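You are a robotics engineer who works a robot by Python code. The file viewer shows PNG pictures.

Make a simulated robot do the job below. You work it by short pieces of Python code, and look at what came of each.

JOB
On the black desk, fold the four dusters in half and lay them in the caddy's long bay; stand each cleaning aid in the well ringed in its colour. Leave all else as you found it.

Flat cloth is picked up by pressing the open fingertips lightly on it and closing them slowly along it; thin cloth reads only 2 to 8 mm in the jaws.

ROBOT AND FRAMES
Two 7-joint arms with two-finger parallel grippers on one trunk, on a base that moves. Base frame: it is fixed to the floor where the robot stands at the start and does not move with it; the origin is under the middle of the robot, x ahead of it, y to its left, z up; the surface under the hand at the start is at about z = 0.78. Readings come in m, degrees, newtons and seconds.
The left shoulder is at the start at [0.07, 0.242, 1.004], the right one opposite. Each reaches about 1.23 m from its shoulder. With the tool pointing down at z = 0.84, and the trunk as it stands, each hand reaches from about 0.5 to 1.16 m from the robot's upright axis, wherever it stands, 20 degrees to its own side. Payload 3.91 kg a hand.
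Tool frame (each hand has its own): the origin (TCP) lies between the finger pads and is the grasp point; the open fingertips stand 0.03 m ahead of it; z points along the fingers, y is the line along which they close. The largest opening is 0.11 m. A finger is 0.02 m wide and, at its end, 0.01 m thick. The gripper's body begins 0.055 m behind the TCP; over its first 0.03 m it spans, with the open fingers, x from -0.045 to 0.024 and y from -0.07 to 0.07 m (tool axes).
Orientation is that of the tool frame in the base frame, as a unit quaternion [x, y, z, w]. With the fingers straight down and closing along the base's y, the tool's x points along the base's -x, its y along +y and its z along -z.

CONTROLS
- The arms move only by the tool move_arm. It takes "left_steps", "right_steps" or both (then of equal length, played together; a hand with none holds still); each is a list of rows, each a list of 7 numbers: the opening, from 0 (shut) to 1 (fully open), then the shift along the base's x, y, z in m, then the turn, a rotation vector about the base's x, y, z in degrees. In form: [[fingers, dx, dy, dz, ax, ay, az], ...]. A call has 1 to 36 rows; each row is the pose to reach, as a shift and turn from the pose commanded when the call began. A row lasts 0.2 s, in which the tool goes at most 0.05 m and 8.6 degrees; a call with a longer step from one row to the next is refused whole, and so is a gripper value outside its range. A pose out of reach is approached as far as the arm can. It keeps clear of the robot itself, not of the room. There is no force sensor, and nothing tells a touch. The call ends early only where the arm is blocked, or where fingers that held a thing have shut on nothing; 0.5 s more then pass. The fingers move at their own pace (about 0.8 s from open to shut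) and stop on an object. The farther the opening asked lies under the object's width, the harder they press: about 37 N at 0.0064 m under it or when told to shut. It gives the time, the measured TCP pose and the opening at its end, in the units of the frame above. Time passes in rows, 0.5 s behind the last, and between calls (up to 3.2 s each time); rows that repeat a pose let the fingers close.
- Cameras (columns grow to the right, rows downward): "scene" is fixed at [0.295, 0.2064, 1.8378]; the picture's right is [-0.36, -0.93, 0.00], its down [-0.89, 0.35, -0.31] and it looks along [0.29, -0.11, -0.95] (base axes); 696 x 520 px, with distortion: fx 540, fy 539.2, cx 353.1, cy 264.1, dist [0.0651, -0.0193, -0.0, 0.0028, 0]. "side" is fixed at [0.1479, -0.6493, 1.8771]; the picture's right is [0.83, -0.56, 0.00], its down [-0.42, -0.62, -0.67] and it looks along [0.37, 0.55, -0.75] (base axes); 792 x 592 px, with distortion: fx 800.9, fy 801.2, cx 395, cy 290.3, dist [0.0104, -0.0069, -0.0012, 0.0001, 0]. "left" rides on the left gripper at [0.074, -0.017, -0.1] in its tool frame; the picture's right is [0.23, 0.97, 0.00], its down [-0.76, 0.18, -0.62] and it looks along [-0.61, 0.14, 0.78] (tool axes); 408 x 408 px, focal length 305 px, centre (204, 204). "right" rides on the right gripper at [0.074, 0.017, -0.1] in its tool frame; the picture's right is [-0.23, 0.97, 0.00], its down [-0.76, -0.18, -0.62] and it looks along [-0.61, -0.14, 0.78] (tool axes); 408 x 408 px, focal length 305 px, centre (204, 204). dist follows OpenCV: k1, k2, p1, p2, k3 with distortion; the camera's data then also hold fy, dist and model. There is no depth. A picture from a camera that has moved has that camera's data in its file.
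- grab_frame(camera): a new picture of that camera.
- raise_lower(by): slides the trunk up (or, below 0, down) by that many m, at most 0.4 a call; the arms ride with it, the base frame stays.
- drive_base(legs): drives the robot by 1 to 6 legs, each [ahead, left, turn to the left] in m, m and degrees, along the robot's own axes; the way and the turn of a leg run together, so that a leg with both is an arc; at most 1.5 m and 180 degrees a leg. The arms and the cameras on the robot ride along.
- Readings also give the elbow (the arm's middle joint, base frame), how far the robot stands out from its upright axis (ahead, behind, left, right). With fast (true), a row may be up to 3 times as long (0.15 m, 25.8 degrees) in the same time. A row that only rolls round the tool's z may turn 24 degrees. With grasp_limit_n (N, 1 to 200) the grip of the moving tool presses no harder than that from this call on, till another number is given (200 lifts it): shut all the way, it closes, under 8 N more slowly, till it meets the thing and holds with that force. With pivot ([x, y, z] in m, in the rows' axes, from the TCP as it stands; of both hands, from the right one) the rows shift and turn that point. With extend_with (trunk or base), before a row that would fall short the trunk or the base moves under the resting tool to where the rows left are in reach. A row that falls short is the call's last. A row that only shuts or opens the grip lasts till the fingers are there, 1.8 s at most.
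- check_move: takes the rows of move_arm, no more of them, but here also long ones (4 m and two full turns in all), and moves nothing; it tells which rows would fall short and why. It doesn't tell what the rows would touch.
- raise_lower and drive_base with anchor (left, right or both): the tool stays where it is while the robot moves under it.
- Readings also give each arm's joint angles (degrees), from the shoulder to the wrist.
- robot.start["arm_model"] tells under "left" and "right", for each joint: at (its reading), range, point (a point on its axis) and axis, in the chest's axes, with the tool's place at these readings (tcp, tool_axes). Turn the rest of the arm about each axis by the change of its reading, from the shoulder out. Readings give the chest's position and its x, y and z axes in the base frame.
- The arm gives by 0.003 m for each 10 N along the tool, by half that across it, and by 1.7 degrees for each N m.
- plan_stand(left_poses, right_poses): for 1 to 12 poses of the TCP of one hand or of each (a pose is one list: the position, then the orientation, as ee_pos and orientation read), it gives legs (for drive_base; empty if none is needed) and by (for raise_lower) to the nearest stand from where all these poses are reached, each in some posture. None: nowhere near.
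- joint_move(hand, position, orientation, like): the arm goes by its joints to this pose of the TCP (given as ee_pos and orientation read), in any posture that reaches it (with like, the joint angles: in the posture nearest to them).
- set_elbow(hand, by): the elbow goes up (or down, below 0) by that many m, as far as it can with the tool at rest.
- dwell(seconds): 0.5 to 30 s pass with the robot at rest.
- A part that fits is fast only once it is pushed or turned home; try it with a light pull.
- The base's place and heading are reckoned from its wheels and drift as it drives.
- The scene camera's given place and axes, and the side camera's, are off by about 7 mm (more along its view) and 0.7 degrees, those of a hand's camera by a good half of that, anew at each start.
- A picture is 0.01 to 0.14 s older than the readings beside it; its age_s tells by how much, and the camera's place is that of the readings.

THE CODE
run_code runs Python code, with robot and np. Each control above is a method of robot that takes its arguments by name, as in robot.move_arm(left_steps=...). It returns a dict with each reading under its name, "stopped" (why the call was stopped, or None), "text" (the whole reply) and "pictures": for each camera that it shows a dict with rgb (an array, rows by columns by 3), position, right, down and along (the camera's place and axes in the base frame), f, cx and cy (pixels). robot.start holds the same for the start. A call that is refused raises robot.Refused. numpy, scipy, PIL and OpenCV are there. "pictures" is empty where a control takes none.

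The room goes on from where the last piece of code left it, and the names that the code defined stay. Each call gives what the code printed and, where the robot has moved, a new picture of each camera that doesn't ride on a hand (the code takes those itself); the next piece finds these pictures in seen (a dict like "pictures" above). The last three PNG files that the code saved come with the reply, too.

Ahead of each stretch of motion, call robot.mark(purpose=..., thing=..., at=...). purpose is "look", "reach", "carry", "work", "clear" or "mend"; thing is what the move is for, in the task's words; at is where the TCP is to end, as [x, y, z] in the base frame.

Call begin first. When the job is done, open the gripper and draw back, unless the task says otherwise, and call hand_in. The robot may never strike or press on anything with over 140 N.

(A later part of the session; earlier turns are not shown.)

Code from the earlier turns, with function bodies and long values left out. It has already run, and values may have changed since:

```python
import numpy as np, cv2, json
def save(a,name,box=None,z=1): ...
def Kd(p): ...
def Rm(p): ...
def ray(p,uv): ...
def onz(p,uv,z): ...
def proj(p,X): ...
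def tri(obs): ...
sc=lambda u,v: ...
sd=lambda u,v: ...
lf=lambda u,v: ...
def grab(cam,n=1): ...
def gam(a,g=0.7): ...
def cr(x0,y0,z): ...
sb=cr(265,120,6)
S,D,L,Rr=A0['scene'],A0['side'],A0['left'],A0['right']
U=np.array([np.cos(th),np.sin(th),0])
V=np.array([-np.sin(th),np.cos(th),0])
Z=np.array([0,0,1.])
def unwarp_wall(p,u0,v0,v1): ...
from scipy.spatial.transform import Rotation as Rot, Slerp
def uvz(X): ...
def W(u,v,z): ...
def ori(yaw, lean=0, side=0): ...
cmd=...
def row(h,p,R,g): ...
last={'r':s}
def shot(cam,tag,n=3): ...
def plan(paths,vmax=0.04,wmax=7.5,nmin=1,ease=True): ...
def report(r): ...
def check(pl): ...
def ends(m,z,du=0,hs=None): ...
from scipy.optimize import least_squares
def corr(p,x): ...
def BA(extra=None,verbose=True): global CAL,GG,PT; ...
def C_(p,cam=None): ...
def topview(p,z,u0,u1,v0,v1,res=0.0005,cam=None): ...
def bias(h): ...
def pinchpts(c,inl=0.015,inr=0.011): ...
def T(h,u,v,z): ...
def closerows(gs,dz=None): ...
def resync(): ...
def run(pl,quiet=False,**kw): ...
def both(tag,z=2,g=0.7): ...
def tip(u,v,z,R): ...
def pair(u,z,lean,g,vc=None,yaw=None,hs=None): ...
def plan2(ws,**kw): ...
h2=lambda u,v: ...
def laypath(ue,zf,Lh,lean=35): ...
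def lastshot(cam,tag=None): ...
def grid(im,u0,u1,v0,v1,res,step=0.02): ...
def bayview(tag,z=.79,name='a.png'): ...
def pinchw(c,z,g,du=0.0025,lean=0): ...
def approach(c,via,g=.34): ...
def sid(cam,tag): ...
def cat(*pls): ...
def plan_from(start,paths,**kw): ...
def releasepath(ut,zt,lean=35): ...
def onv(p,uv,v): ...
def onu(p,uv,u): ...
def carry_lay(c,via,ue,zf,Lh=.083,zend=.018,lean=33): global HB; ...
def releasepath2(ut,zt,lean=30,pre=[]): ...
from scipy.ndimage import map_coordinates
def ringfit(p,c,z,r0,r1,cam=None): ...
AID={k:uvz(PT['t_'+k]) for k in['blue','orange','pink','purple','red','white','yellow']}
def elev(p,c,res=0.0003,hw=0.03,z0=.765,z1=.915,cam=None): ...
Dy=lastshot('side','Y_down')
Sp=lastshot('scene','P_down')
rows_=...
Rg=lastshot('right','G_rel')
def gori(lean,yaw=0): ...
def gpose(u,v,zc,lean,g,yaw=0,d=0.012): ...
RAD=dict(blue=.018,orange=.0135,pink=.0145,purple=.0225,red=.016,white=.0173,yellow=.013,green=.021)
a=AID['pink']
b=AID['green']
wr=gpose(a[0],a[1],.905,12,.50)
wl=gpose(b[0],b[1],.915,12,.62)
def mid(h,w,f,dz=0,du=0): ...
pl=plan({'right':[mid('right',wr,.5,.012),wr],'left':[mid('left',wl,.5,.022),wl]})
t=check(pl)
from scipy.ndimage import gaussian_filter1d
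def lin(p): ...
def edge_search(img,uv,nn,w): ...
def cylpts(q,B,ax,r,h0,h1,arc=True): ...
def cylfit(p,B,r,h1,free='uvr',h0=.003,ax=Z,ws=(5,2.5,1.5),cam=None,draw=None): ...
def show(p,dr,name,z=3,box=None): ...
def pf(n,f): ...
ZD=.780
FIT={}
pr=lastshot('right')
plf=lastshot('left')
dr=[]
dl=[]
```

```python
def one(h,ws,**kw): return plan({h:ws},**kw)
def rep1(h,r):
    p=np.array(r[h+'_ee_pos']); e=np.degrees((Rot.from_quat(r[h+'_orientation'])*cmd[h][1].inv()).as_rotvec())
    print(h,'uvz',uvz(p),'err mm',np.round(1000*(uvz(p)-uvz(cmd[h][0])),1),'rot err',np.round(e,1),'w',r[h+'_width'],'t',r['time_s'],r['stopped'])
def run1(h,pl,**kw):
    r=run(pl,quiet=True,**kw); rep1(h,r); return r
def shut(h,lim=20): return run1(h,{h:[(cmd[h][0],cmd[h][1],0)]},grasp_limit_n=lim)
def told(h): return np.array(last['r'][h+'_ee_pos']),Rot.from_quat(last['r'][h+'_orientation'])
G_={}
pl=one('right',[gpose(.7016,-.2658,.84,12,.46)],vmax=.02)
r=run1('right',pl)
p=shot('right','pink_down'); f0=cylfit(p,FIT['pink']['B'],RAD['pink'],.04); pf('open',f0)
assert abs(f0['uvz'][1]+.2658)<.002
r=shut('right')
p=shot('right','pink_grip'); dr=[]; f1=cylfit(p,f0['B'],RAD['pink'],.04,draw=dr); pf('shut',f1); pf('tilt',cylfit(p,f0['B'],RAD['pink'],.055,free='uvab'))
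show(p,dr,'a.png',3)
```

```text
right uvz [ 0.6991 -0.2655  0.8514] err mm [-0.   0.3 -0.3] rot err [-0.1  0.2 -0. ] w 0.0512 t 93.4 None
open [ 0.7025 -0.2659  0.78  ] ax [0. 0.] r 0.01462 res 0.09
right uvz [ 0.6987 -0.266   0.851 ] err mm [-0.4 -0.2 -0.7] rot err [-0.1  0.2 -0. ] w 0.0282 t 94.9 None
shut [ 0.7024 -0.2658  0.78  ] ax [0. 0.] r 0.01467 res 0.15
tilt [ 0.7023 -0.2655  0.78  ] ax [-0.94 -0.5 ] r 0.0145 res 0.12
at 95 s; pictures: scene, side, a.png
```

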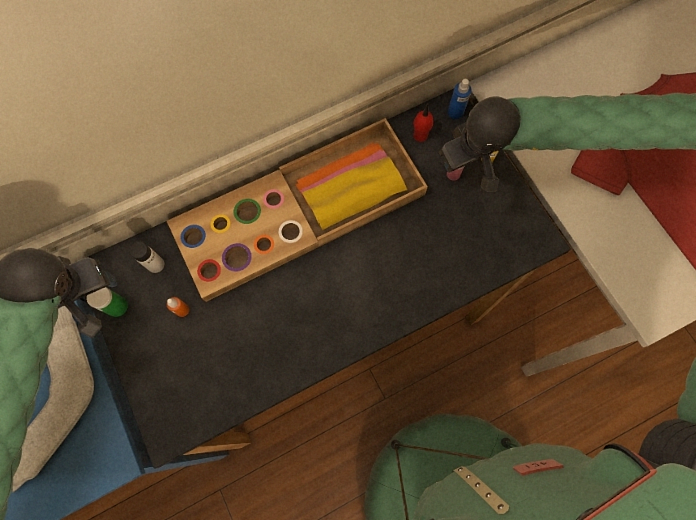

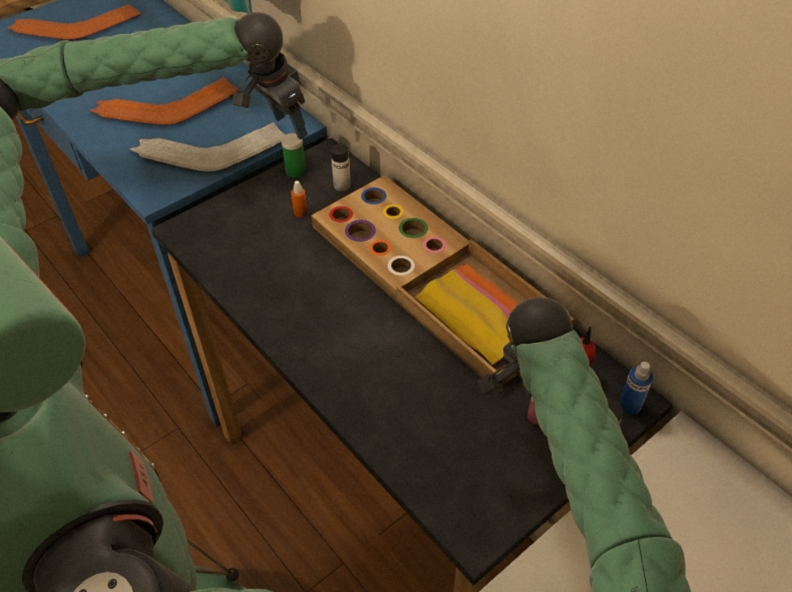

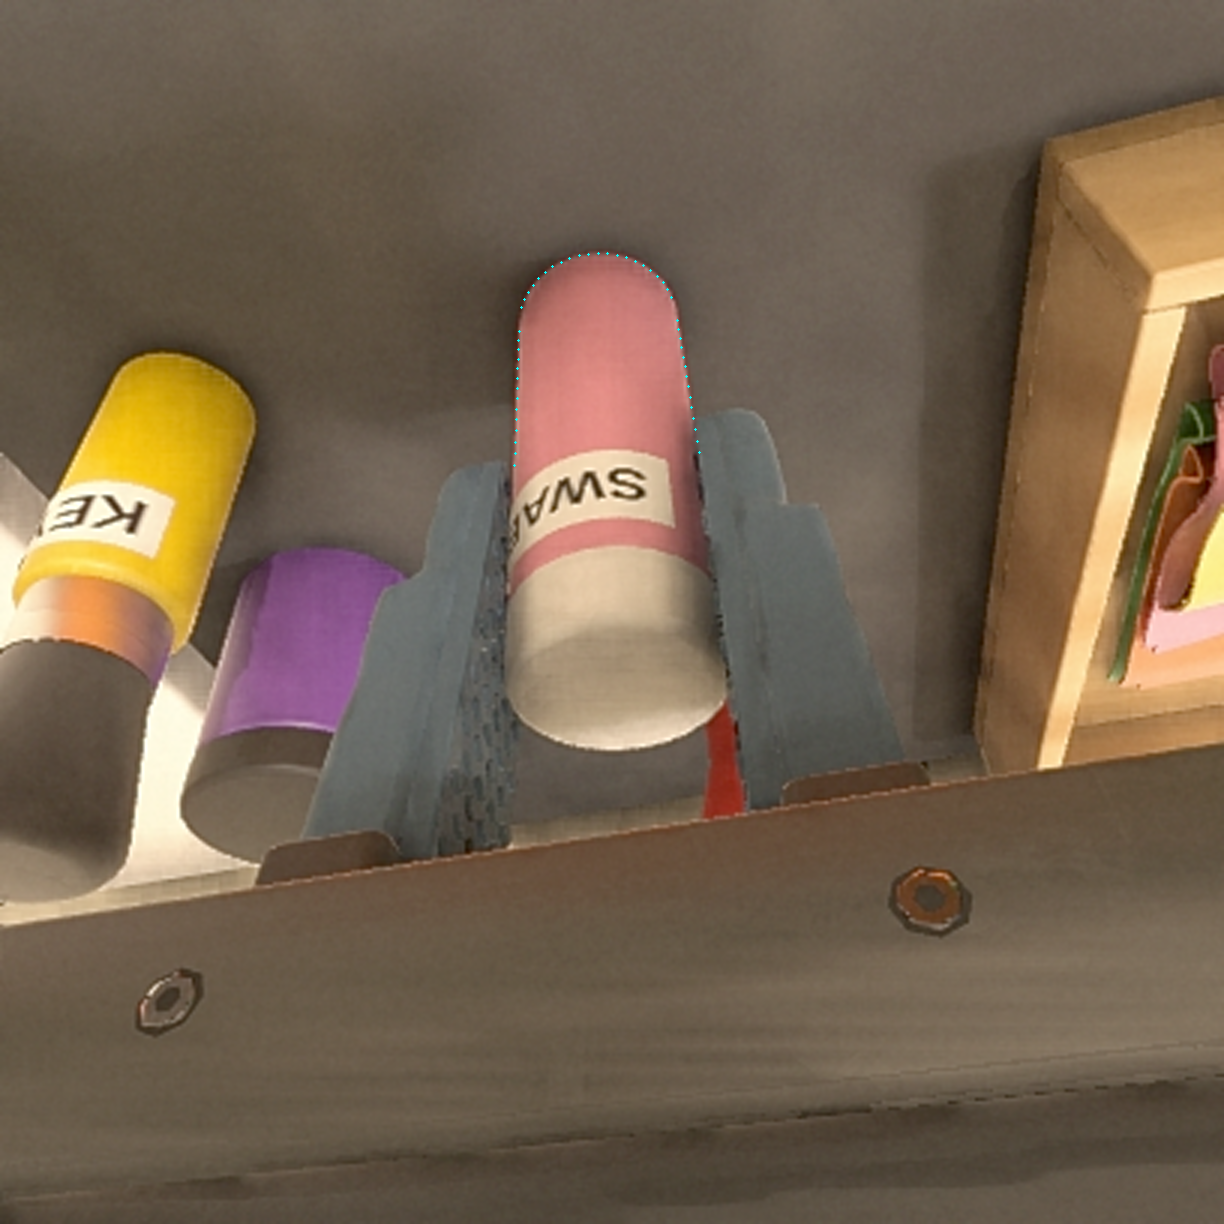

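```python
for k,tags,h in(('pink',['G_hover','G_rel','O_rel','P_rel','Y_rel','pink_hover','pink_down'],.045),('red',['start','G_rel','O_rel','P_rel','Y_rel','pink_hover'],.02),('yellow',['pink_hover','pink_down'],.04)):
    for tg in tags:
        p=lastshot('right',tg); o=[]
        for z in(.780,.782):
            f=cylfit(p,W(*FIT[k]['uvz'][:2],z),RAD[k],h); o.append('%s r %.5f'%(f['uvz'][:2],f['r']))
        f=cylfit(p,W(*FIT[k]['uvz'][:2],.781),RAD[k],h,free='uvz')
        print(k,tg,o,'fixed r:',f['uvz'],f['res'])
```

```text
pink G_hover ['[ 0.7017 -0.2674] r 0.01478', '[ 0.7007 -0.2657] r 0.01466'] fixed r: [ 0.6995 -0.2637  0.7844] 0.08
pink G_rel ['[ 0.7014 -0.2674] r 0.01478', '[ 0.7012 -0.2656] r 0.01464'] fixed r: [ 0.7008 -0.2637  0.7842] 0.07
pink O_rel ['[ 0.7014 -0.2674] r 0.01474', '[ 0.7011 -0.2657] r 0.01461'] fixed r: [ 0.7008 -0.2642  0.7836] 0.08
pink P_rel ['[ 0.7016 -0.2676] r 0.01476', '[ 0.7012 -0.2659] r 0.01463'] fixed r: [ 0.7009 -0.2641  0.7841] 0.1
pink Y_rel ['[ 0.7014 -0.2672] r 0.01470', '[ 0.701  -0.2656] r 0.01457'] fixed r: [ 0.7008 -0.2644  0.7834] 0.09
pink pink_hover ['[ 0.7024 -0.2658] r 0.01462', '[ 0.7015 -0.2656] r 0.01449'] fixed r: [ 0.7015 -0.2656  0.782 ] 0.1
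pink pink_down ['[ 0.7025 -0.2659] r 0.01462', '[ 0.7013 -0.2656] r 0.01442'] fixed r: [ 0.7017 -0.2657  0.7813] 0.09
red start ['[ 0.8178 -0.2482] r 0.01625', '[ 0.8173 -0.2488] r 0.01613'] fixed r: [ 0.8167 -0.2494  0.7846] 0.15
red G_rel ['[ 0.8181 -0.2506] r 0.01624', '[ 0.8168 -0.249 ] r 0.01609'] fixed r: [ 0.816  -0.248   0.7833] 0.09
red O_rel ['[ 0.818  -0.2505] r 0.01616', '[ 0.8166 -0.249 ] r 0.01602'] fixed r: [ 0.8164 -0.2487  0.7823] 0.05
red P_rel ['[ 0.8185 -0.2509] r 0.01625', '[ 0.8171 -0.2493] r 0.01611'] fixed r: [ 0.816  -0.2481  0.7836] 0.07
red Y_rel ['[ 0.8182 -0.2506] r 0.01624', '[ 0.8168 -0.2491] r 0.01610'] fixed r: [ 0.8158 -0.248   0.7835] 0.08
red pink_hover ['[ 0.8189 -0.249 ] r 0.01618', '[ 0.8169 -0.249 ] r 0.01604'] fixed r: [ 0.8165 -0.249   0.7825] 0.09
yellow pink_hover ['[ 0.6992 -0.3487] r 0.01318', '[ 0.6983 -0.3478] r 0.01305'] fixed r: [ 0.698  -0.3474  0.7828] 0.09
yellow pink_down ['[ 0.6993 -0.3488] r 0.01317', '[ 0.6981 -0.3475] r 0.01298'] fixed r: [ 0.6982 -0.3476  0.7818] 0.1
at 95 s; pictures: none, as the robot has not moved
```

```python
ZA=.782; ZR=.8128
WL={'blue':(.8115,.2867),'yellow':(.8118,.2269),'green':(.812,.1671),'pink':(.8122,.1071),'red':(.7299,.2862),'purple':(.7302,.2265),'orange':(.7305,.1666),'white':(.7308,.1067)}
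HOLD={}
def sethold(h,k,p,B0,h1=.04):
    f=cylfit(p,B0,RAD[k],h1); pf('in hand',f); pt,Rt=told(h)
    HOLD[h]=dict(k=k,o=Rt.inv().apply(f['B']-.002*Z-pt),ax=Rt.inv().apply(Z),R=cmd[h][1],h1=h1); return f
def hp(h,u,v,z,yaw=0):
    H=HOLD[h]; R=Rot.from_euler('z',yaw,degrees=True)*H['R']; return (W(u,v,z)-R.apply(H['o']),R,0.)
def basenow(h):
    pt,Rt=told(h); return pt+Rt.apply(HOLD[h]['o']),Rt.apply(HOLD[h]['ax'])
def ringfit2(p,c,r_in,z=None,mask=None,draw=None,ws=(6,2.5,1.5),freez=False):
    z=ZR if z is None else z; q=C_(p); img=lin(p); an=np.radians(np.arange(0,360,5.))
    def pts_(v_):
        cc=W(c[0]+v_[0],c[1]+v_[1],z); P=[];Q=[]
        for r_ in(r_in+v_[2],r_in+.0061+v_[3]):
            P+=list(cc+r_*(np.cos(an)[:,None]*U+np.sin(an)[:,None]*V)); Q+=list(cc+r_*(np.cos(an+.01)[:,None]*U+np.sin(an+.01)[:,None]*V))
        a=proj(q,P); t=proj(q,Q)-a; t/=np.linalg.norm(t,axis=1)[:,None]; return a,np.c_[-t[:,1],t[:,0]],np.array(P)
    vec=np.zeros(4)
    for w in ws:
        a,n,P=pts_(vec); ok=(a.min(1)>4)&(a.max(1)<403)
        if mask is not None: ok&=mask(P,q)
        t,st=edge_search(img,a[ok],n[ok],w); E=a[ok]+t[:,None]*n[ok]
        o=least_squares(lambda v_:np.r_[((pts_(v_)[0][ok]-E)*n[ok]).sum(1),v_[2]*1000,v_[3]*1000],vec,loss='cauchy',f_scale=.3,x_scale=1e-3); vec=o.x
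    if draw is not None: draw.append((pts_(vec)[0][ok],E))
    return dict(uv=np.array([c[0]+vec[0],c[1]+vec[1]]),r_in=round(r_in+vec[2],5),r_out=round(r_in+.0061+vec[3],5),res=round(float(np.median(np.abs(o.fun))),2),n=int(ok.sum()))
def occl(h,extra=[]):
    B,A=basenow(h); r=RAD[HOLD[h]['k']]
    pt,Rt=told(h); w=last['r'][h+'_width']
    def m(P,q):
        ok=np.ones(len(P),bool); s_=np.linspace(0,1,150)
        for i,X in enumerate(P):
            Y=X+s_[:,None]*(q['position']-X); hh=(Y-B)@A; d=np.linalg.norm(Y-B-hh[:,None]*A,axis=1)
            if ((hh>0)&(hh<.09)&(d<r+.0015)).any(): ok[i]=False
            T_=Rt.inv().apply(Y-pt)
            if ((np.abs(T_[:,0])<.0125)&(np.abs(T_[:,1])>w/2-.002)&(np.abs(T_[:,1])<w/2+.018)&(T_[:,2]<.032)&(T_[:,2]>-.06)).any(): ok[i]=False
            for (u,v,r2,zt) in extra:
                if ((np.linalg.norm((Y-W(u,v,0))[:,:2],axis=1)<r2+.002)&(Y[:,2]<zt+.002)).any(): ok[i]=False
        return ok
    return m
def aim(h,tag,extra=[]):
    k=HOLD[h]['k']; p=shot(h,tag); B,A=basenow(h); dr=[]
    f=cylfit(p,B+.002*A,RAD[k],HOLD[h]['h1'],ax=A,draw=dr,ws=(3,2,1.5)); print('kin base',uvz(B),'axis',np.round(np.degrees([A@U,A@V]),2)); pf('seen',f)
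    g=ringfit2(p,WL[k],RAD[k]+.001,mask=occl(h,extra),draw=dr,ws=(4,2.5,1.5)); print('ring',g,'prior',WL[k])
    d=g['uv']-f['uvz'][:2]; print('ring - aid mm',np.round(d*1000,2),'gap',round(B[2]-ZR,4))
    show(p,dr,'a.png',4,(50,0,360,260)); return d,f,g
sethold('right','pink',lastshot('right','pink_grip'),W(.7013,-.2656,ZA))
u,v=WL['pink']; b=uvz(basenow('right')[0])
pl=one('right',[hp('right',b[0],b[1],.825),hp('right',b[0]+.008,b[1]+.04,.855),hp('right',u-.02,v-.07,.858),hp('right',u,v,.838),hp('right',u,v,.818)],vmax=.035)
t=check(pl); print(len(pl['right']),t); assert 'every row' in t
robot.mark(purpose='carry',thing='pink cleaning aid',at=[float(x) for x in hp('right',u,v,.788)[0]])
r=run1('right',pl)
d,f,g=aim('right','pink_aim')
```

```text
in hand [ 0.7012 -0.2656  0.782 ] ax [0. 0.] r 0.01448 res 0.15
15 every row is in reach
right uvz [0.8098 0.1071 0.8881] err mm [ 0.3  0.5 -0.9] rot err [-0.1  0.2 -0. ] w 0.0282 t 98.4 None
kin base [0.8123 0.1076 0.8171] axis [ 0. -0.]
seen [0.812  0.1076 0.8191] ax [ 0. -0.] r 0.01444 res 0.11
ring {'uv': array([0.8127, 0.1084]), 'r_in': np.float64(0.01526), 'r_out': np.float64(0.02156), 'res': 0.13, 'n': 77} prior (0.8122, 0.1071)
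ring - aid mm [0.71 0.78] gap 0.0043
at 98 s; pictures: scene, side, a.png
```

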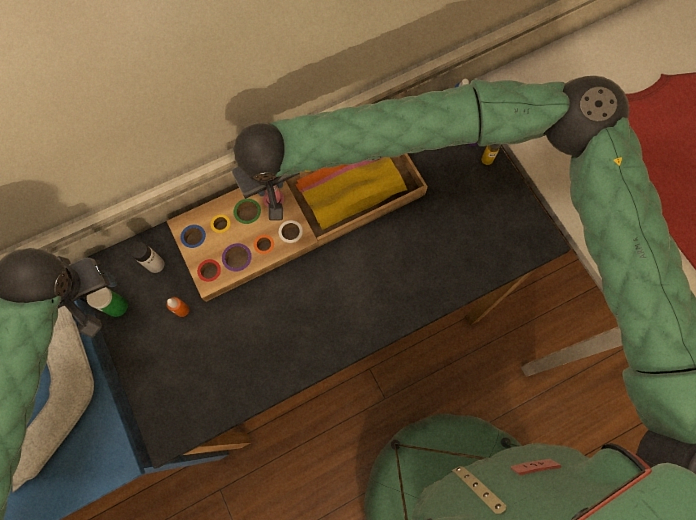

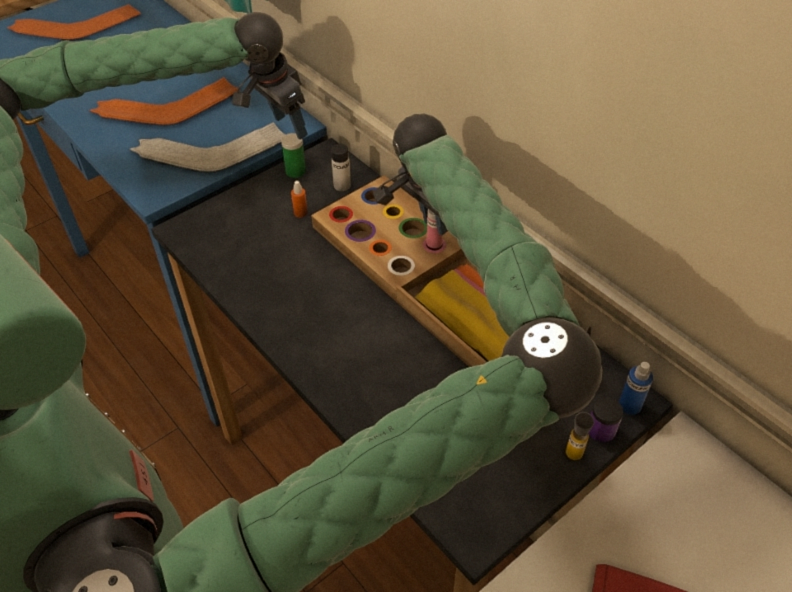

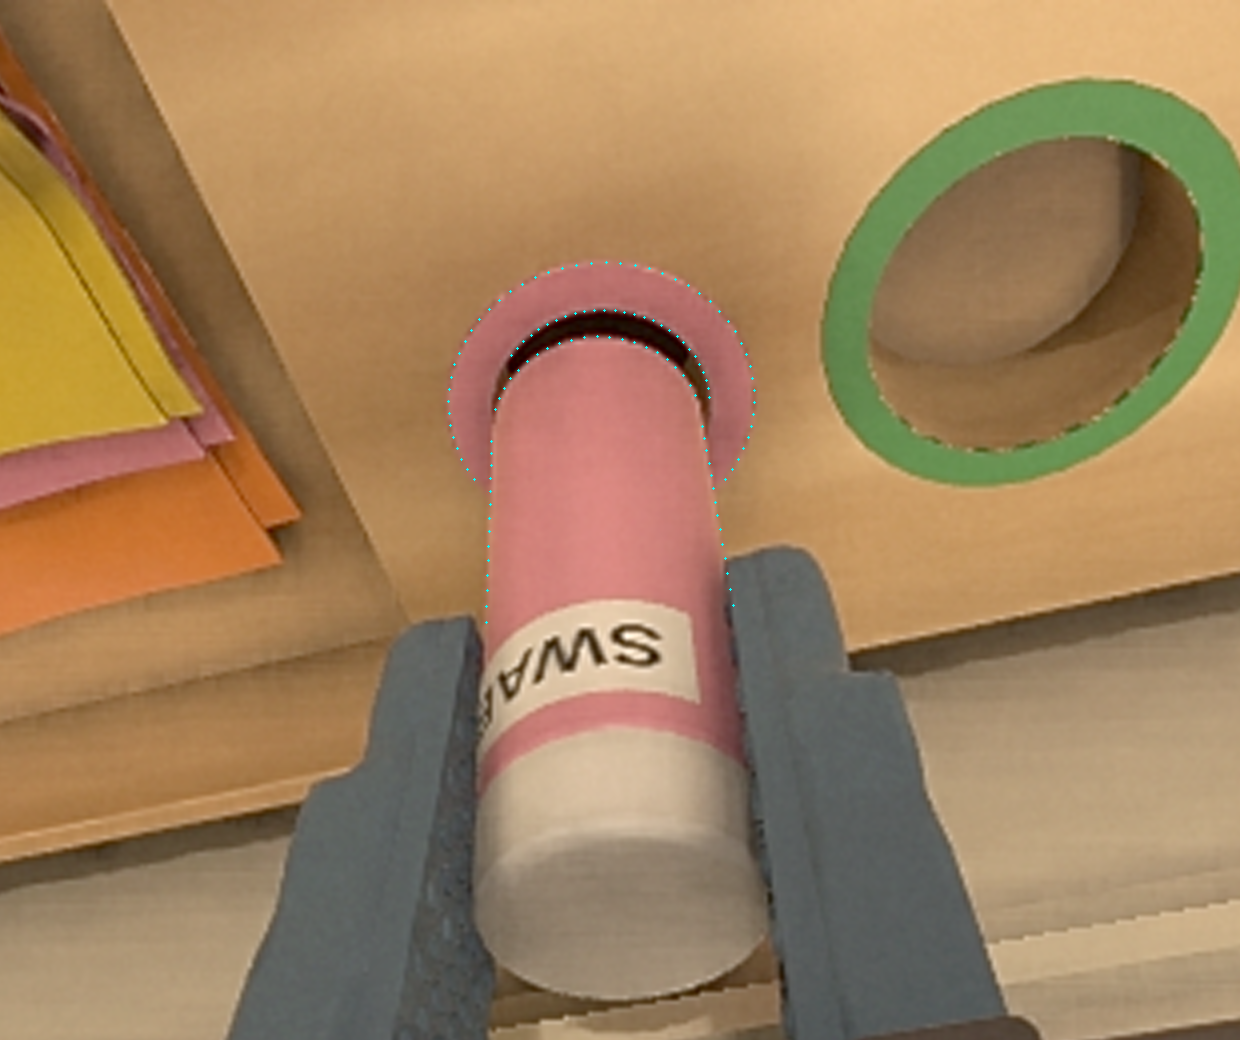

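```python
p=lastshot('right'); gg=ringfit2(p,WL['green'],.022); print(gg)
for uv_ in((968,365),(1100,282),(1133,200)):
    px=((uv_[0]+.5)/4-.5+50,(uv_[1]+.5)/4-.5)
    print([(z,round(float(np.linalg.norm(uvz(onz(C_(p),px,z))[:2]-gg['uv'])),4)) for z in(.784,.786,.788,.79,.792)])
def shift(h,du=0,dv=0,dz=0,g=None): return (cmd[h][0]+W(du,dv,dz),cmd[h][1],cmd[h][2] if g is None else g)
def enter(h,d):
    zb=basenow(h)[0][2]; e0=(told(h)[0]-cmd[h][0])[2]; dz=ZR-.0055-zb
    r=run1(h,{h:[shift(h,d[0],d[1],min(0,(ZR+.002-zb))),shift(h,d[0],d[1],ZR-.002-zb),shift(h,d[0],d[1],dz)]})
    e=(told(h)[0]-cmd[h][0])[2]-e0; print('base z',basenow(h)[0][2],'held back mm',round(e*1000,1)); return e
def seat(h,zf):
    zb=basenow(h)[0][2]; e0=(told(h)[0]-cmd[h][0])[2]; dz=zf-zb
    r=run1(h,{h:[shift(h,0,0,dz*f_) for f_ in(.35,.7,.92,1)]})
    e=(told(h)[0]-cmd[h][0])[2]-e0; print('base z',basenow(h)[0][2],'held back mm',round(e*1000,1)); return e
e=enter('right',d)
if e<.0015: e=seat('right',.7875)
p=shot('right','pink_in'); save(gam(p['rgb']),'a.png',(50,0,360,260),4)
```

```text
{'uv': array([0.8124, 0.1679]), 'r_in': np.float64(0.02179), 'r_out': np.float64(0.02807), 'res': 0.18, 'n': 144}
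[(0.784, 0.0248), (0.786, 0.0235), (0.788, 0.0223), (0.79, 0.0211), (0.792, 0.0199)]
[(0.784, 0.0243), (0.786, 0.023), (0.788, 0.0218), (0.79, 0.0205), (0.792, 0.0193)]
[(0.784, 0.0229), (0.786, 0.0221), (0.788, 0.0213), (0.79, 0.0205), (0.792, 0.0198)]
right uvz [0.8103 0.1075 0.8782] err mm [-0.   0.1 -1. ] rot err [-0.1  0.3 -0. ] w 0.0282 t 99.3 None
base z 0.8071953538153018 held back mm -0.1
right uvz [0.8103 0.1076 0.8589] err mm [ 0.   0.2 -0.6] rot err [-0.1  0.2 -0. ] w 0.0282 t 100.3 None
base z 0.7879 held back mm 0.4
at 100 s; pictures: scene, side, a.png
```

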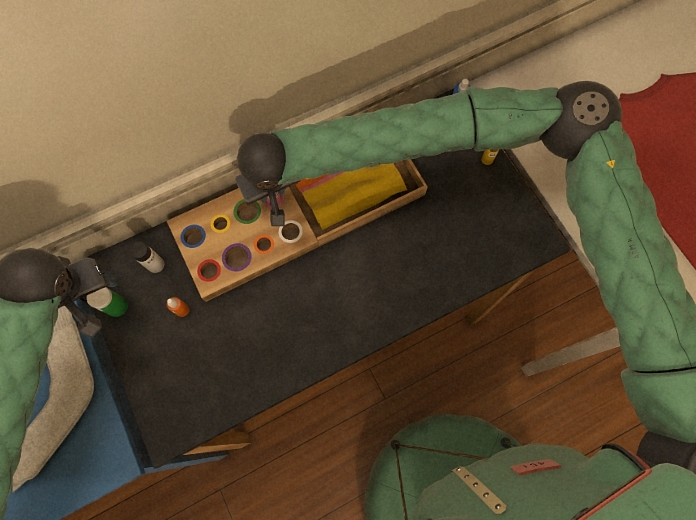

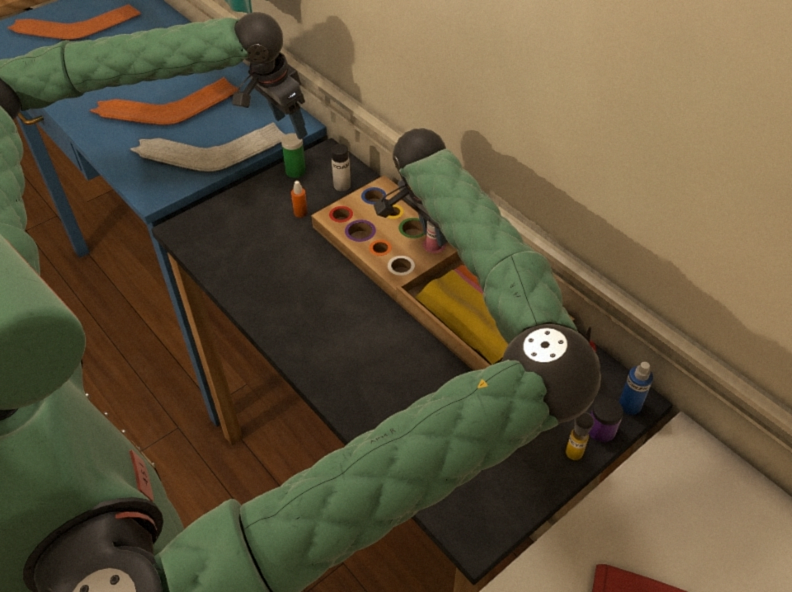

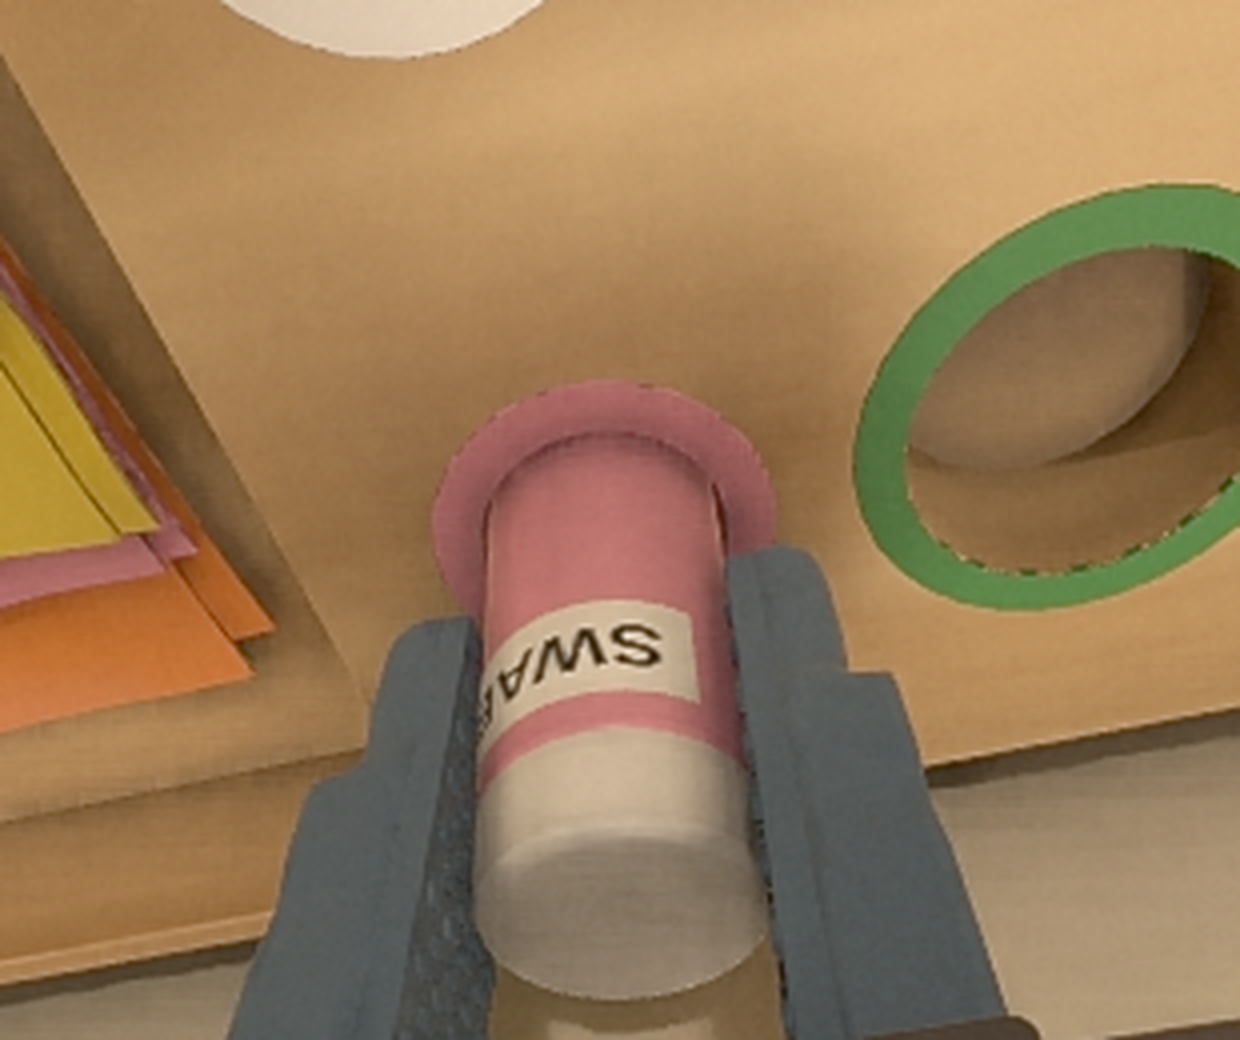

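```python
def letgo(h,k,up=.062,extra=.010,dia=None):
    g=((dia or 2*RAD[k])+extra)/.11
    ws=[shift(h,g=g),shift(h,g=g),shift(h,0,0,.010,g),shift(h,0,0,.033,g),shift(h,-.002,0,up,g)]
    robot.mark(purpose='clear',thing=k+' cleaning aid',at=[float(x) for x in ws[-1][0]])
    return run1(h,{h:ws})
POS={}
for k,p,h in(('green',lastshot('left','pink_hover'),.06),('white',lastshot('left','pink_hover'),.06),('yellow',lastshot('right','pink_hover'),.04),('purple',lastshot('right','pink_hover'),.03),('red',lastshot('right','pink_hover'),.02),('blue',Rr,.05),('orange',L,.04)):
    f=cylfit(p,W(*AID[k][:2],ZA),RAD[k],h); pf(k,f); POS[k]=f['uvz'][:2]
r=letgo('right','pink')
a=POS['yellow']; b=POS['green']
wr=gpose(a[0],a[1],.912,20,.45,d=.017)
pl=plan({'right':[(W(.74,-.06,.932),gori(15),.42),wr],'left':[gpose(b[0],b[1],.885,12,.6),gpose(b[0],b[1],.842,12,.58)]})
t=check(pl); print(len(pl['right']),t); assert 'every row' in t
robot.mark(purpose='reach',thing='green cleaning aid',at=[float(x) for x in pl['left'][-1][0]])
r=run(pl)
p=shot('left','green_down'); dr=[]; f0=cylfit(p,W(*b,ZA),RAD['green'],.04,draw=dr); pf('open',f0)
both('green_down');
```

```text
green [0.756  0.4815 0.782 ] ax [0. 0.] r 0.02093 res 0.1
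white [0.8032 0.3823 0.782 ] ax [0. 0.] r 0.01748 res 0.09
yellow [ 0.6983 -0.3478  0.782 ] ax [0. 0.] r 0.01305 res 0.09
purple [ 0.7616 -0.3474  0.782 ] ax [0. 0.] r 0.02242 res 0.11
red [ 0.8169 -0.249   0.782 ] ax [0. 0.] r 0.01604 res 0.09
blue [ 0.8327 -0.3472  0.782 ] ax [0. 0.] r 0.01806 res 0.11
orange [0.6894 0.3684 0.782 ] ax [0. 0.] r 0.01358 res 0.09
right uvz [0.8092 0.1074 0.9208] err mm [ 0.9  0.  -0.7] rot err [-0.1  0.3 -0. ] w 0.039 t 102.1 None
12 every row is in reach
left uvz [0.753  0.4816 0.8533] err mm [-0.5  0.1 -0.4] rot err [0.1 0.2 0.4] w 0.064 q [103.3, 79.7, -100.3, 109.7, 85.8, -82.1, 36.6] elb [0.201, 0.768, 1.027]
right uvz [ 0.6923 -0.3481  0.9278] err mm [-0.2 -0.3 -0.2] rot err [ 0.1  0.2 -0.2] w 0.0483 q [109.2, 59.4, -100.3, 118.9, -94.8, 78.6, -125.7] elb [0.362, -0.689, 1.097]
t 104.9 stopped None chest [0.0076, 0.0012, 1.0021] base [-0.0, -0.0009, 0.0]
open [0.7559 0.4816 0.782 ] ax [0. 0.] r 0.02085 res 0.1
at 105 s; pictures: scene, side, a.png
```

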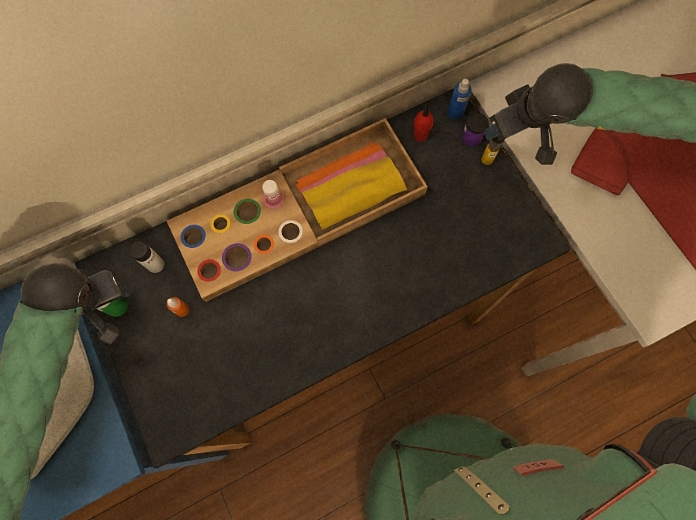

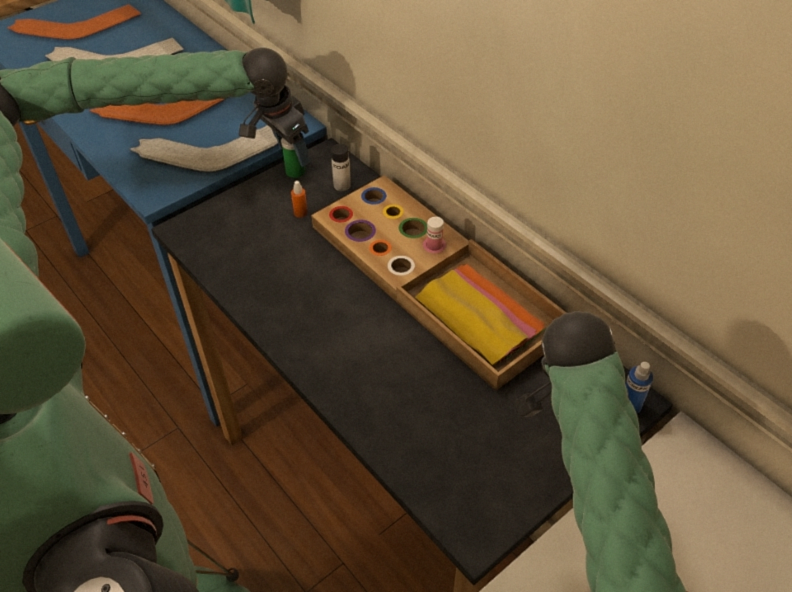

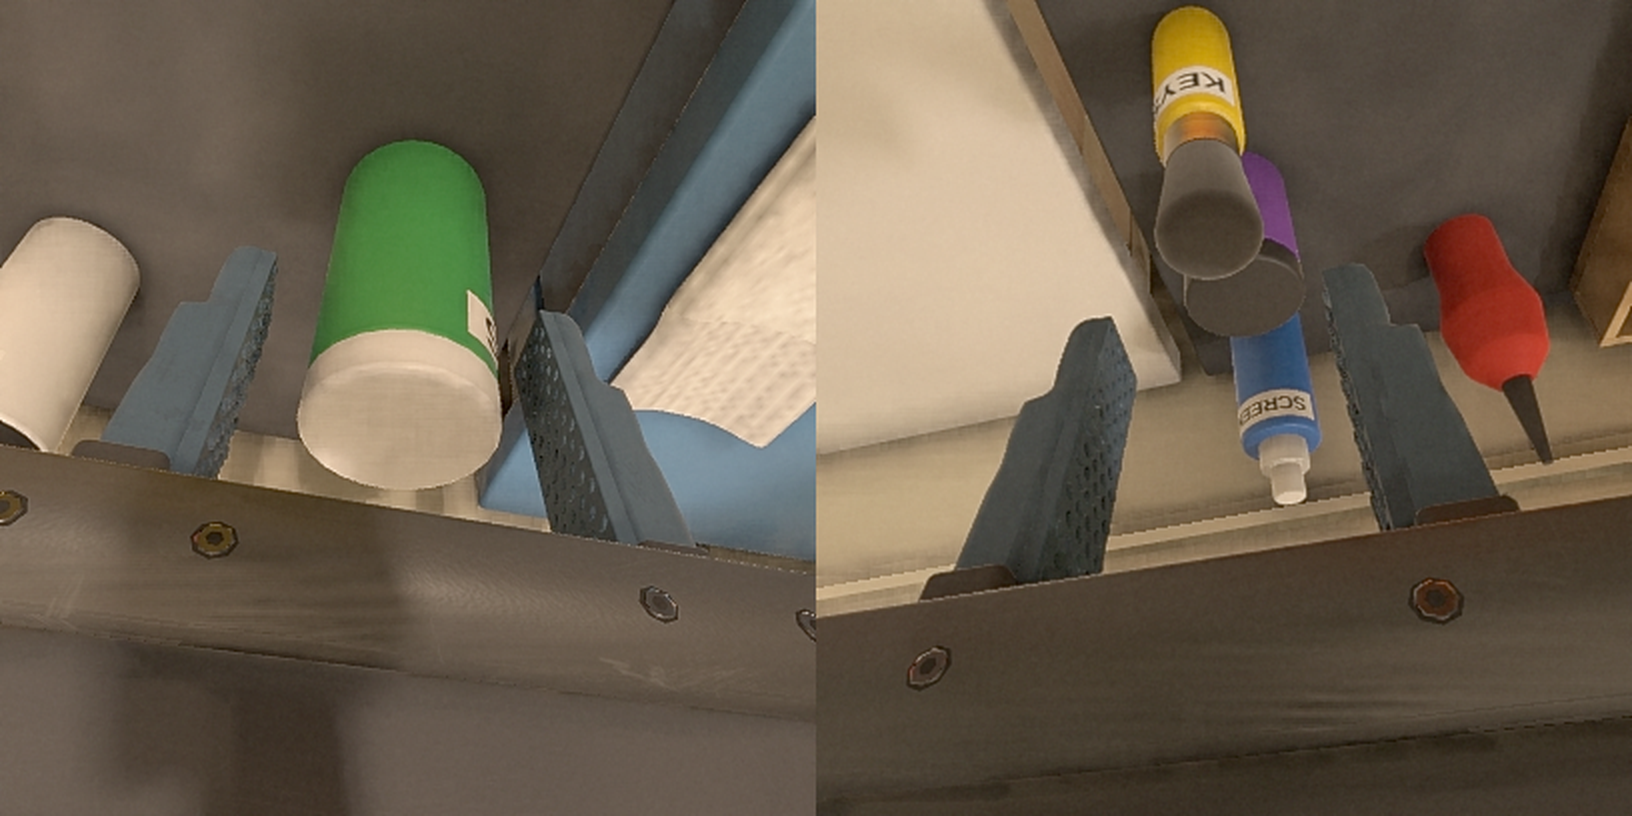

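```python
r=shut('left'); p=shot('left','green_grip'); sethold('left','green',p,f0['B'])
assert .038<r['left_width']<.044
u,v=WL['green']; b=uvz(basenow('left')[0])
pl=one('left',[hp('left',b[0],b[1],.85),hp('left',b[0],b[1]-.035,.888),hp('left',.765,.34,.893),hp('left',.80,.21,.875),hp('left',u,v,.842),hp('left',u,v,.8185)],vmax=.035)
t=check(pl); print(len(pl['left']),t); assert 'every row' in t
robot.mark(purpose='carry',thing='green cleaning aid',at=[float(x) for x in hp('left',u,v,.788)[0]])
r=run1('left',pl)
INW=[(*WL['pink'],.0145,.872)]
d,f,g=aim('left','green_aim',INW)
```

```text
left uvz [0.753  0.4813 0.8532] err mm [-0.4 -0.2 -0.5] rot err [ 0.1 -0.1  0.5] w 0.0413 t 106.3 None
in hand [0.7562 0.4813 0.782 ] ax [0. 0.] r 0.02081 res 0.1
14 every row is in reach
left uvz [0.8084 0.1677 0.8912] err mm [-0.6  0.4 -0.5] rot err [ 0.3 -0.1  0.4] w 0.0413 t 110.2 None
kin base [0.8115 0.1678 0.818 ] axis [-0.01 -0.13]
seen [0.8114 0.1678 0.82  ] ax [-0.01 -0.13] r 0.02085 res 0.18
ring {'uv': array([0.813 , 0.1676]), 'r_in': np.float64(0.02172), 'r_out': np.float64(0.02809), 'res': 0.1, 'n': 63} prior (0.812, 0.1671)
ring - aid mm [ 1.55 -0.19] gap 0.0052
at 110 s; pictures: scene, side, a.png
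```

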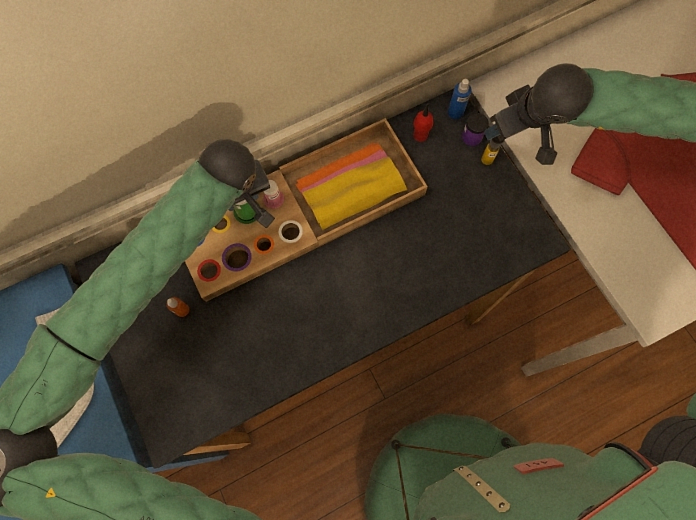

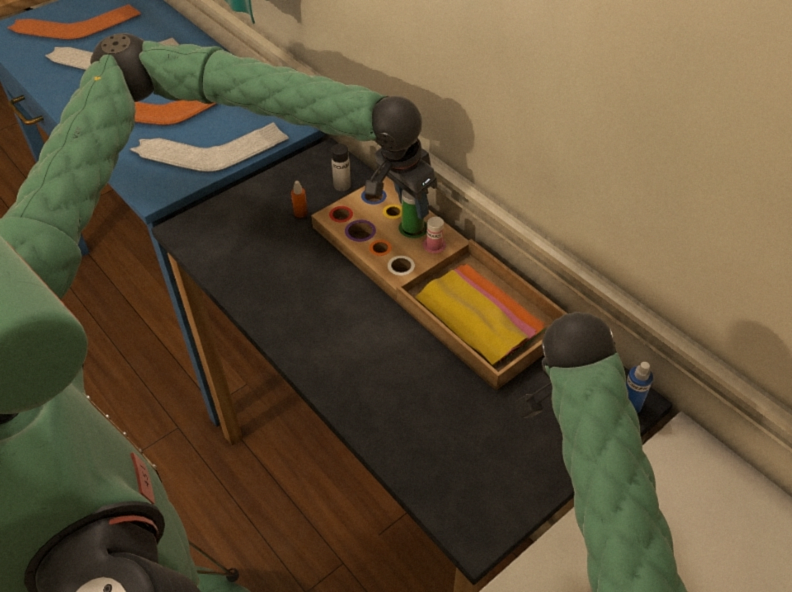

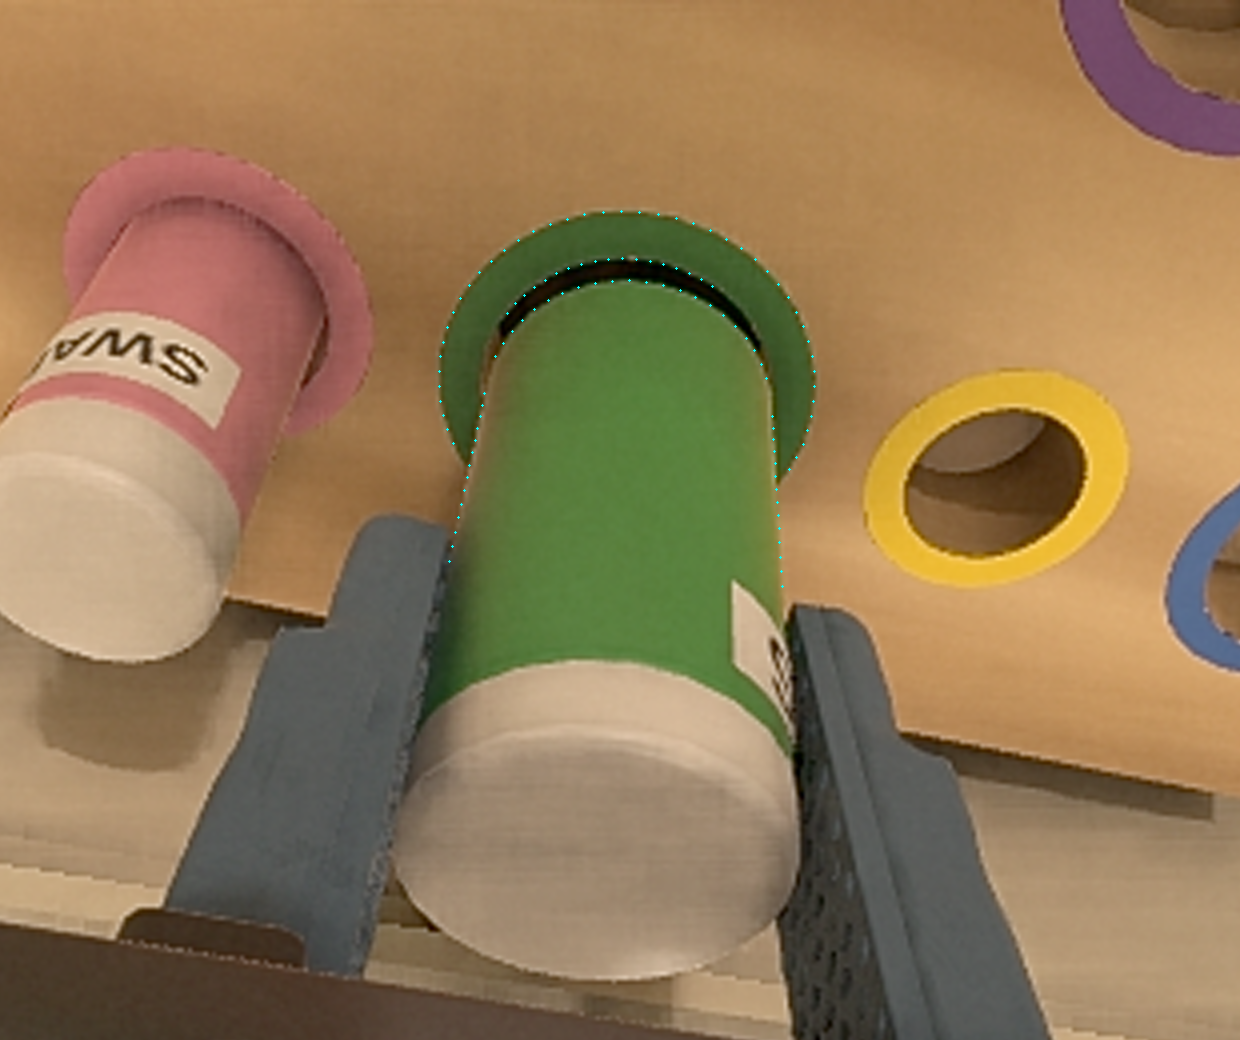

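```python
e=enter('left',np.array([.0012,-.0002]))
if e<.0015:
    e=seat('left',.7875)
    p=shot('left','green_in'); save(gam(p['rgb']),'b.png',(50,0,360,260),3)
    if basenow('left')[0][2]<.7895:
        letgo('left','green',extra=.008); INW.append((*WL['green'],.021,.875))
        p=shot('left','green_out'); save(gam(p['rgb']),'a.png',None,2.5)
```

```text
left uvz [0.8101 0.1676 0.8808] err mm [-0.1  0.5 -0.2] rot err [ 0.3 -0.1  0.4] w 0.0413 t 111.2 None
base z 0.8076003576859406 held back mm 0.3
left uvz [0.8097 0.1672 0.8613] err mm [-0.5  0.   0.4] rot err [ 0.3 -0.1  0.4] w 0.0413 t 112.2 None
base z 0.7881003576859406 held back mm 0.6
left uvz [0.8071 0.1669 0.9222] err mm [-1.1 -0.3 -0.7] rot err [ 0.3  0.1 -0.1] w 0.0502 t 113.9 None
at 114 s; pictures: scene, side, b.png, a.png
```

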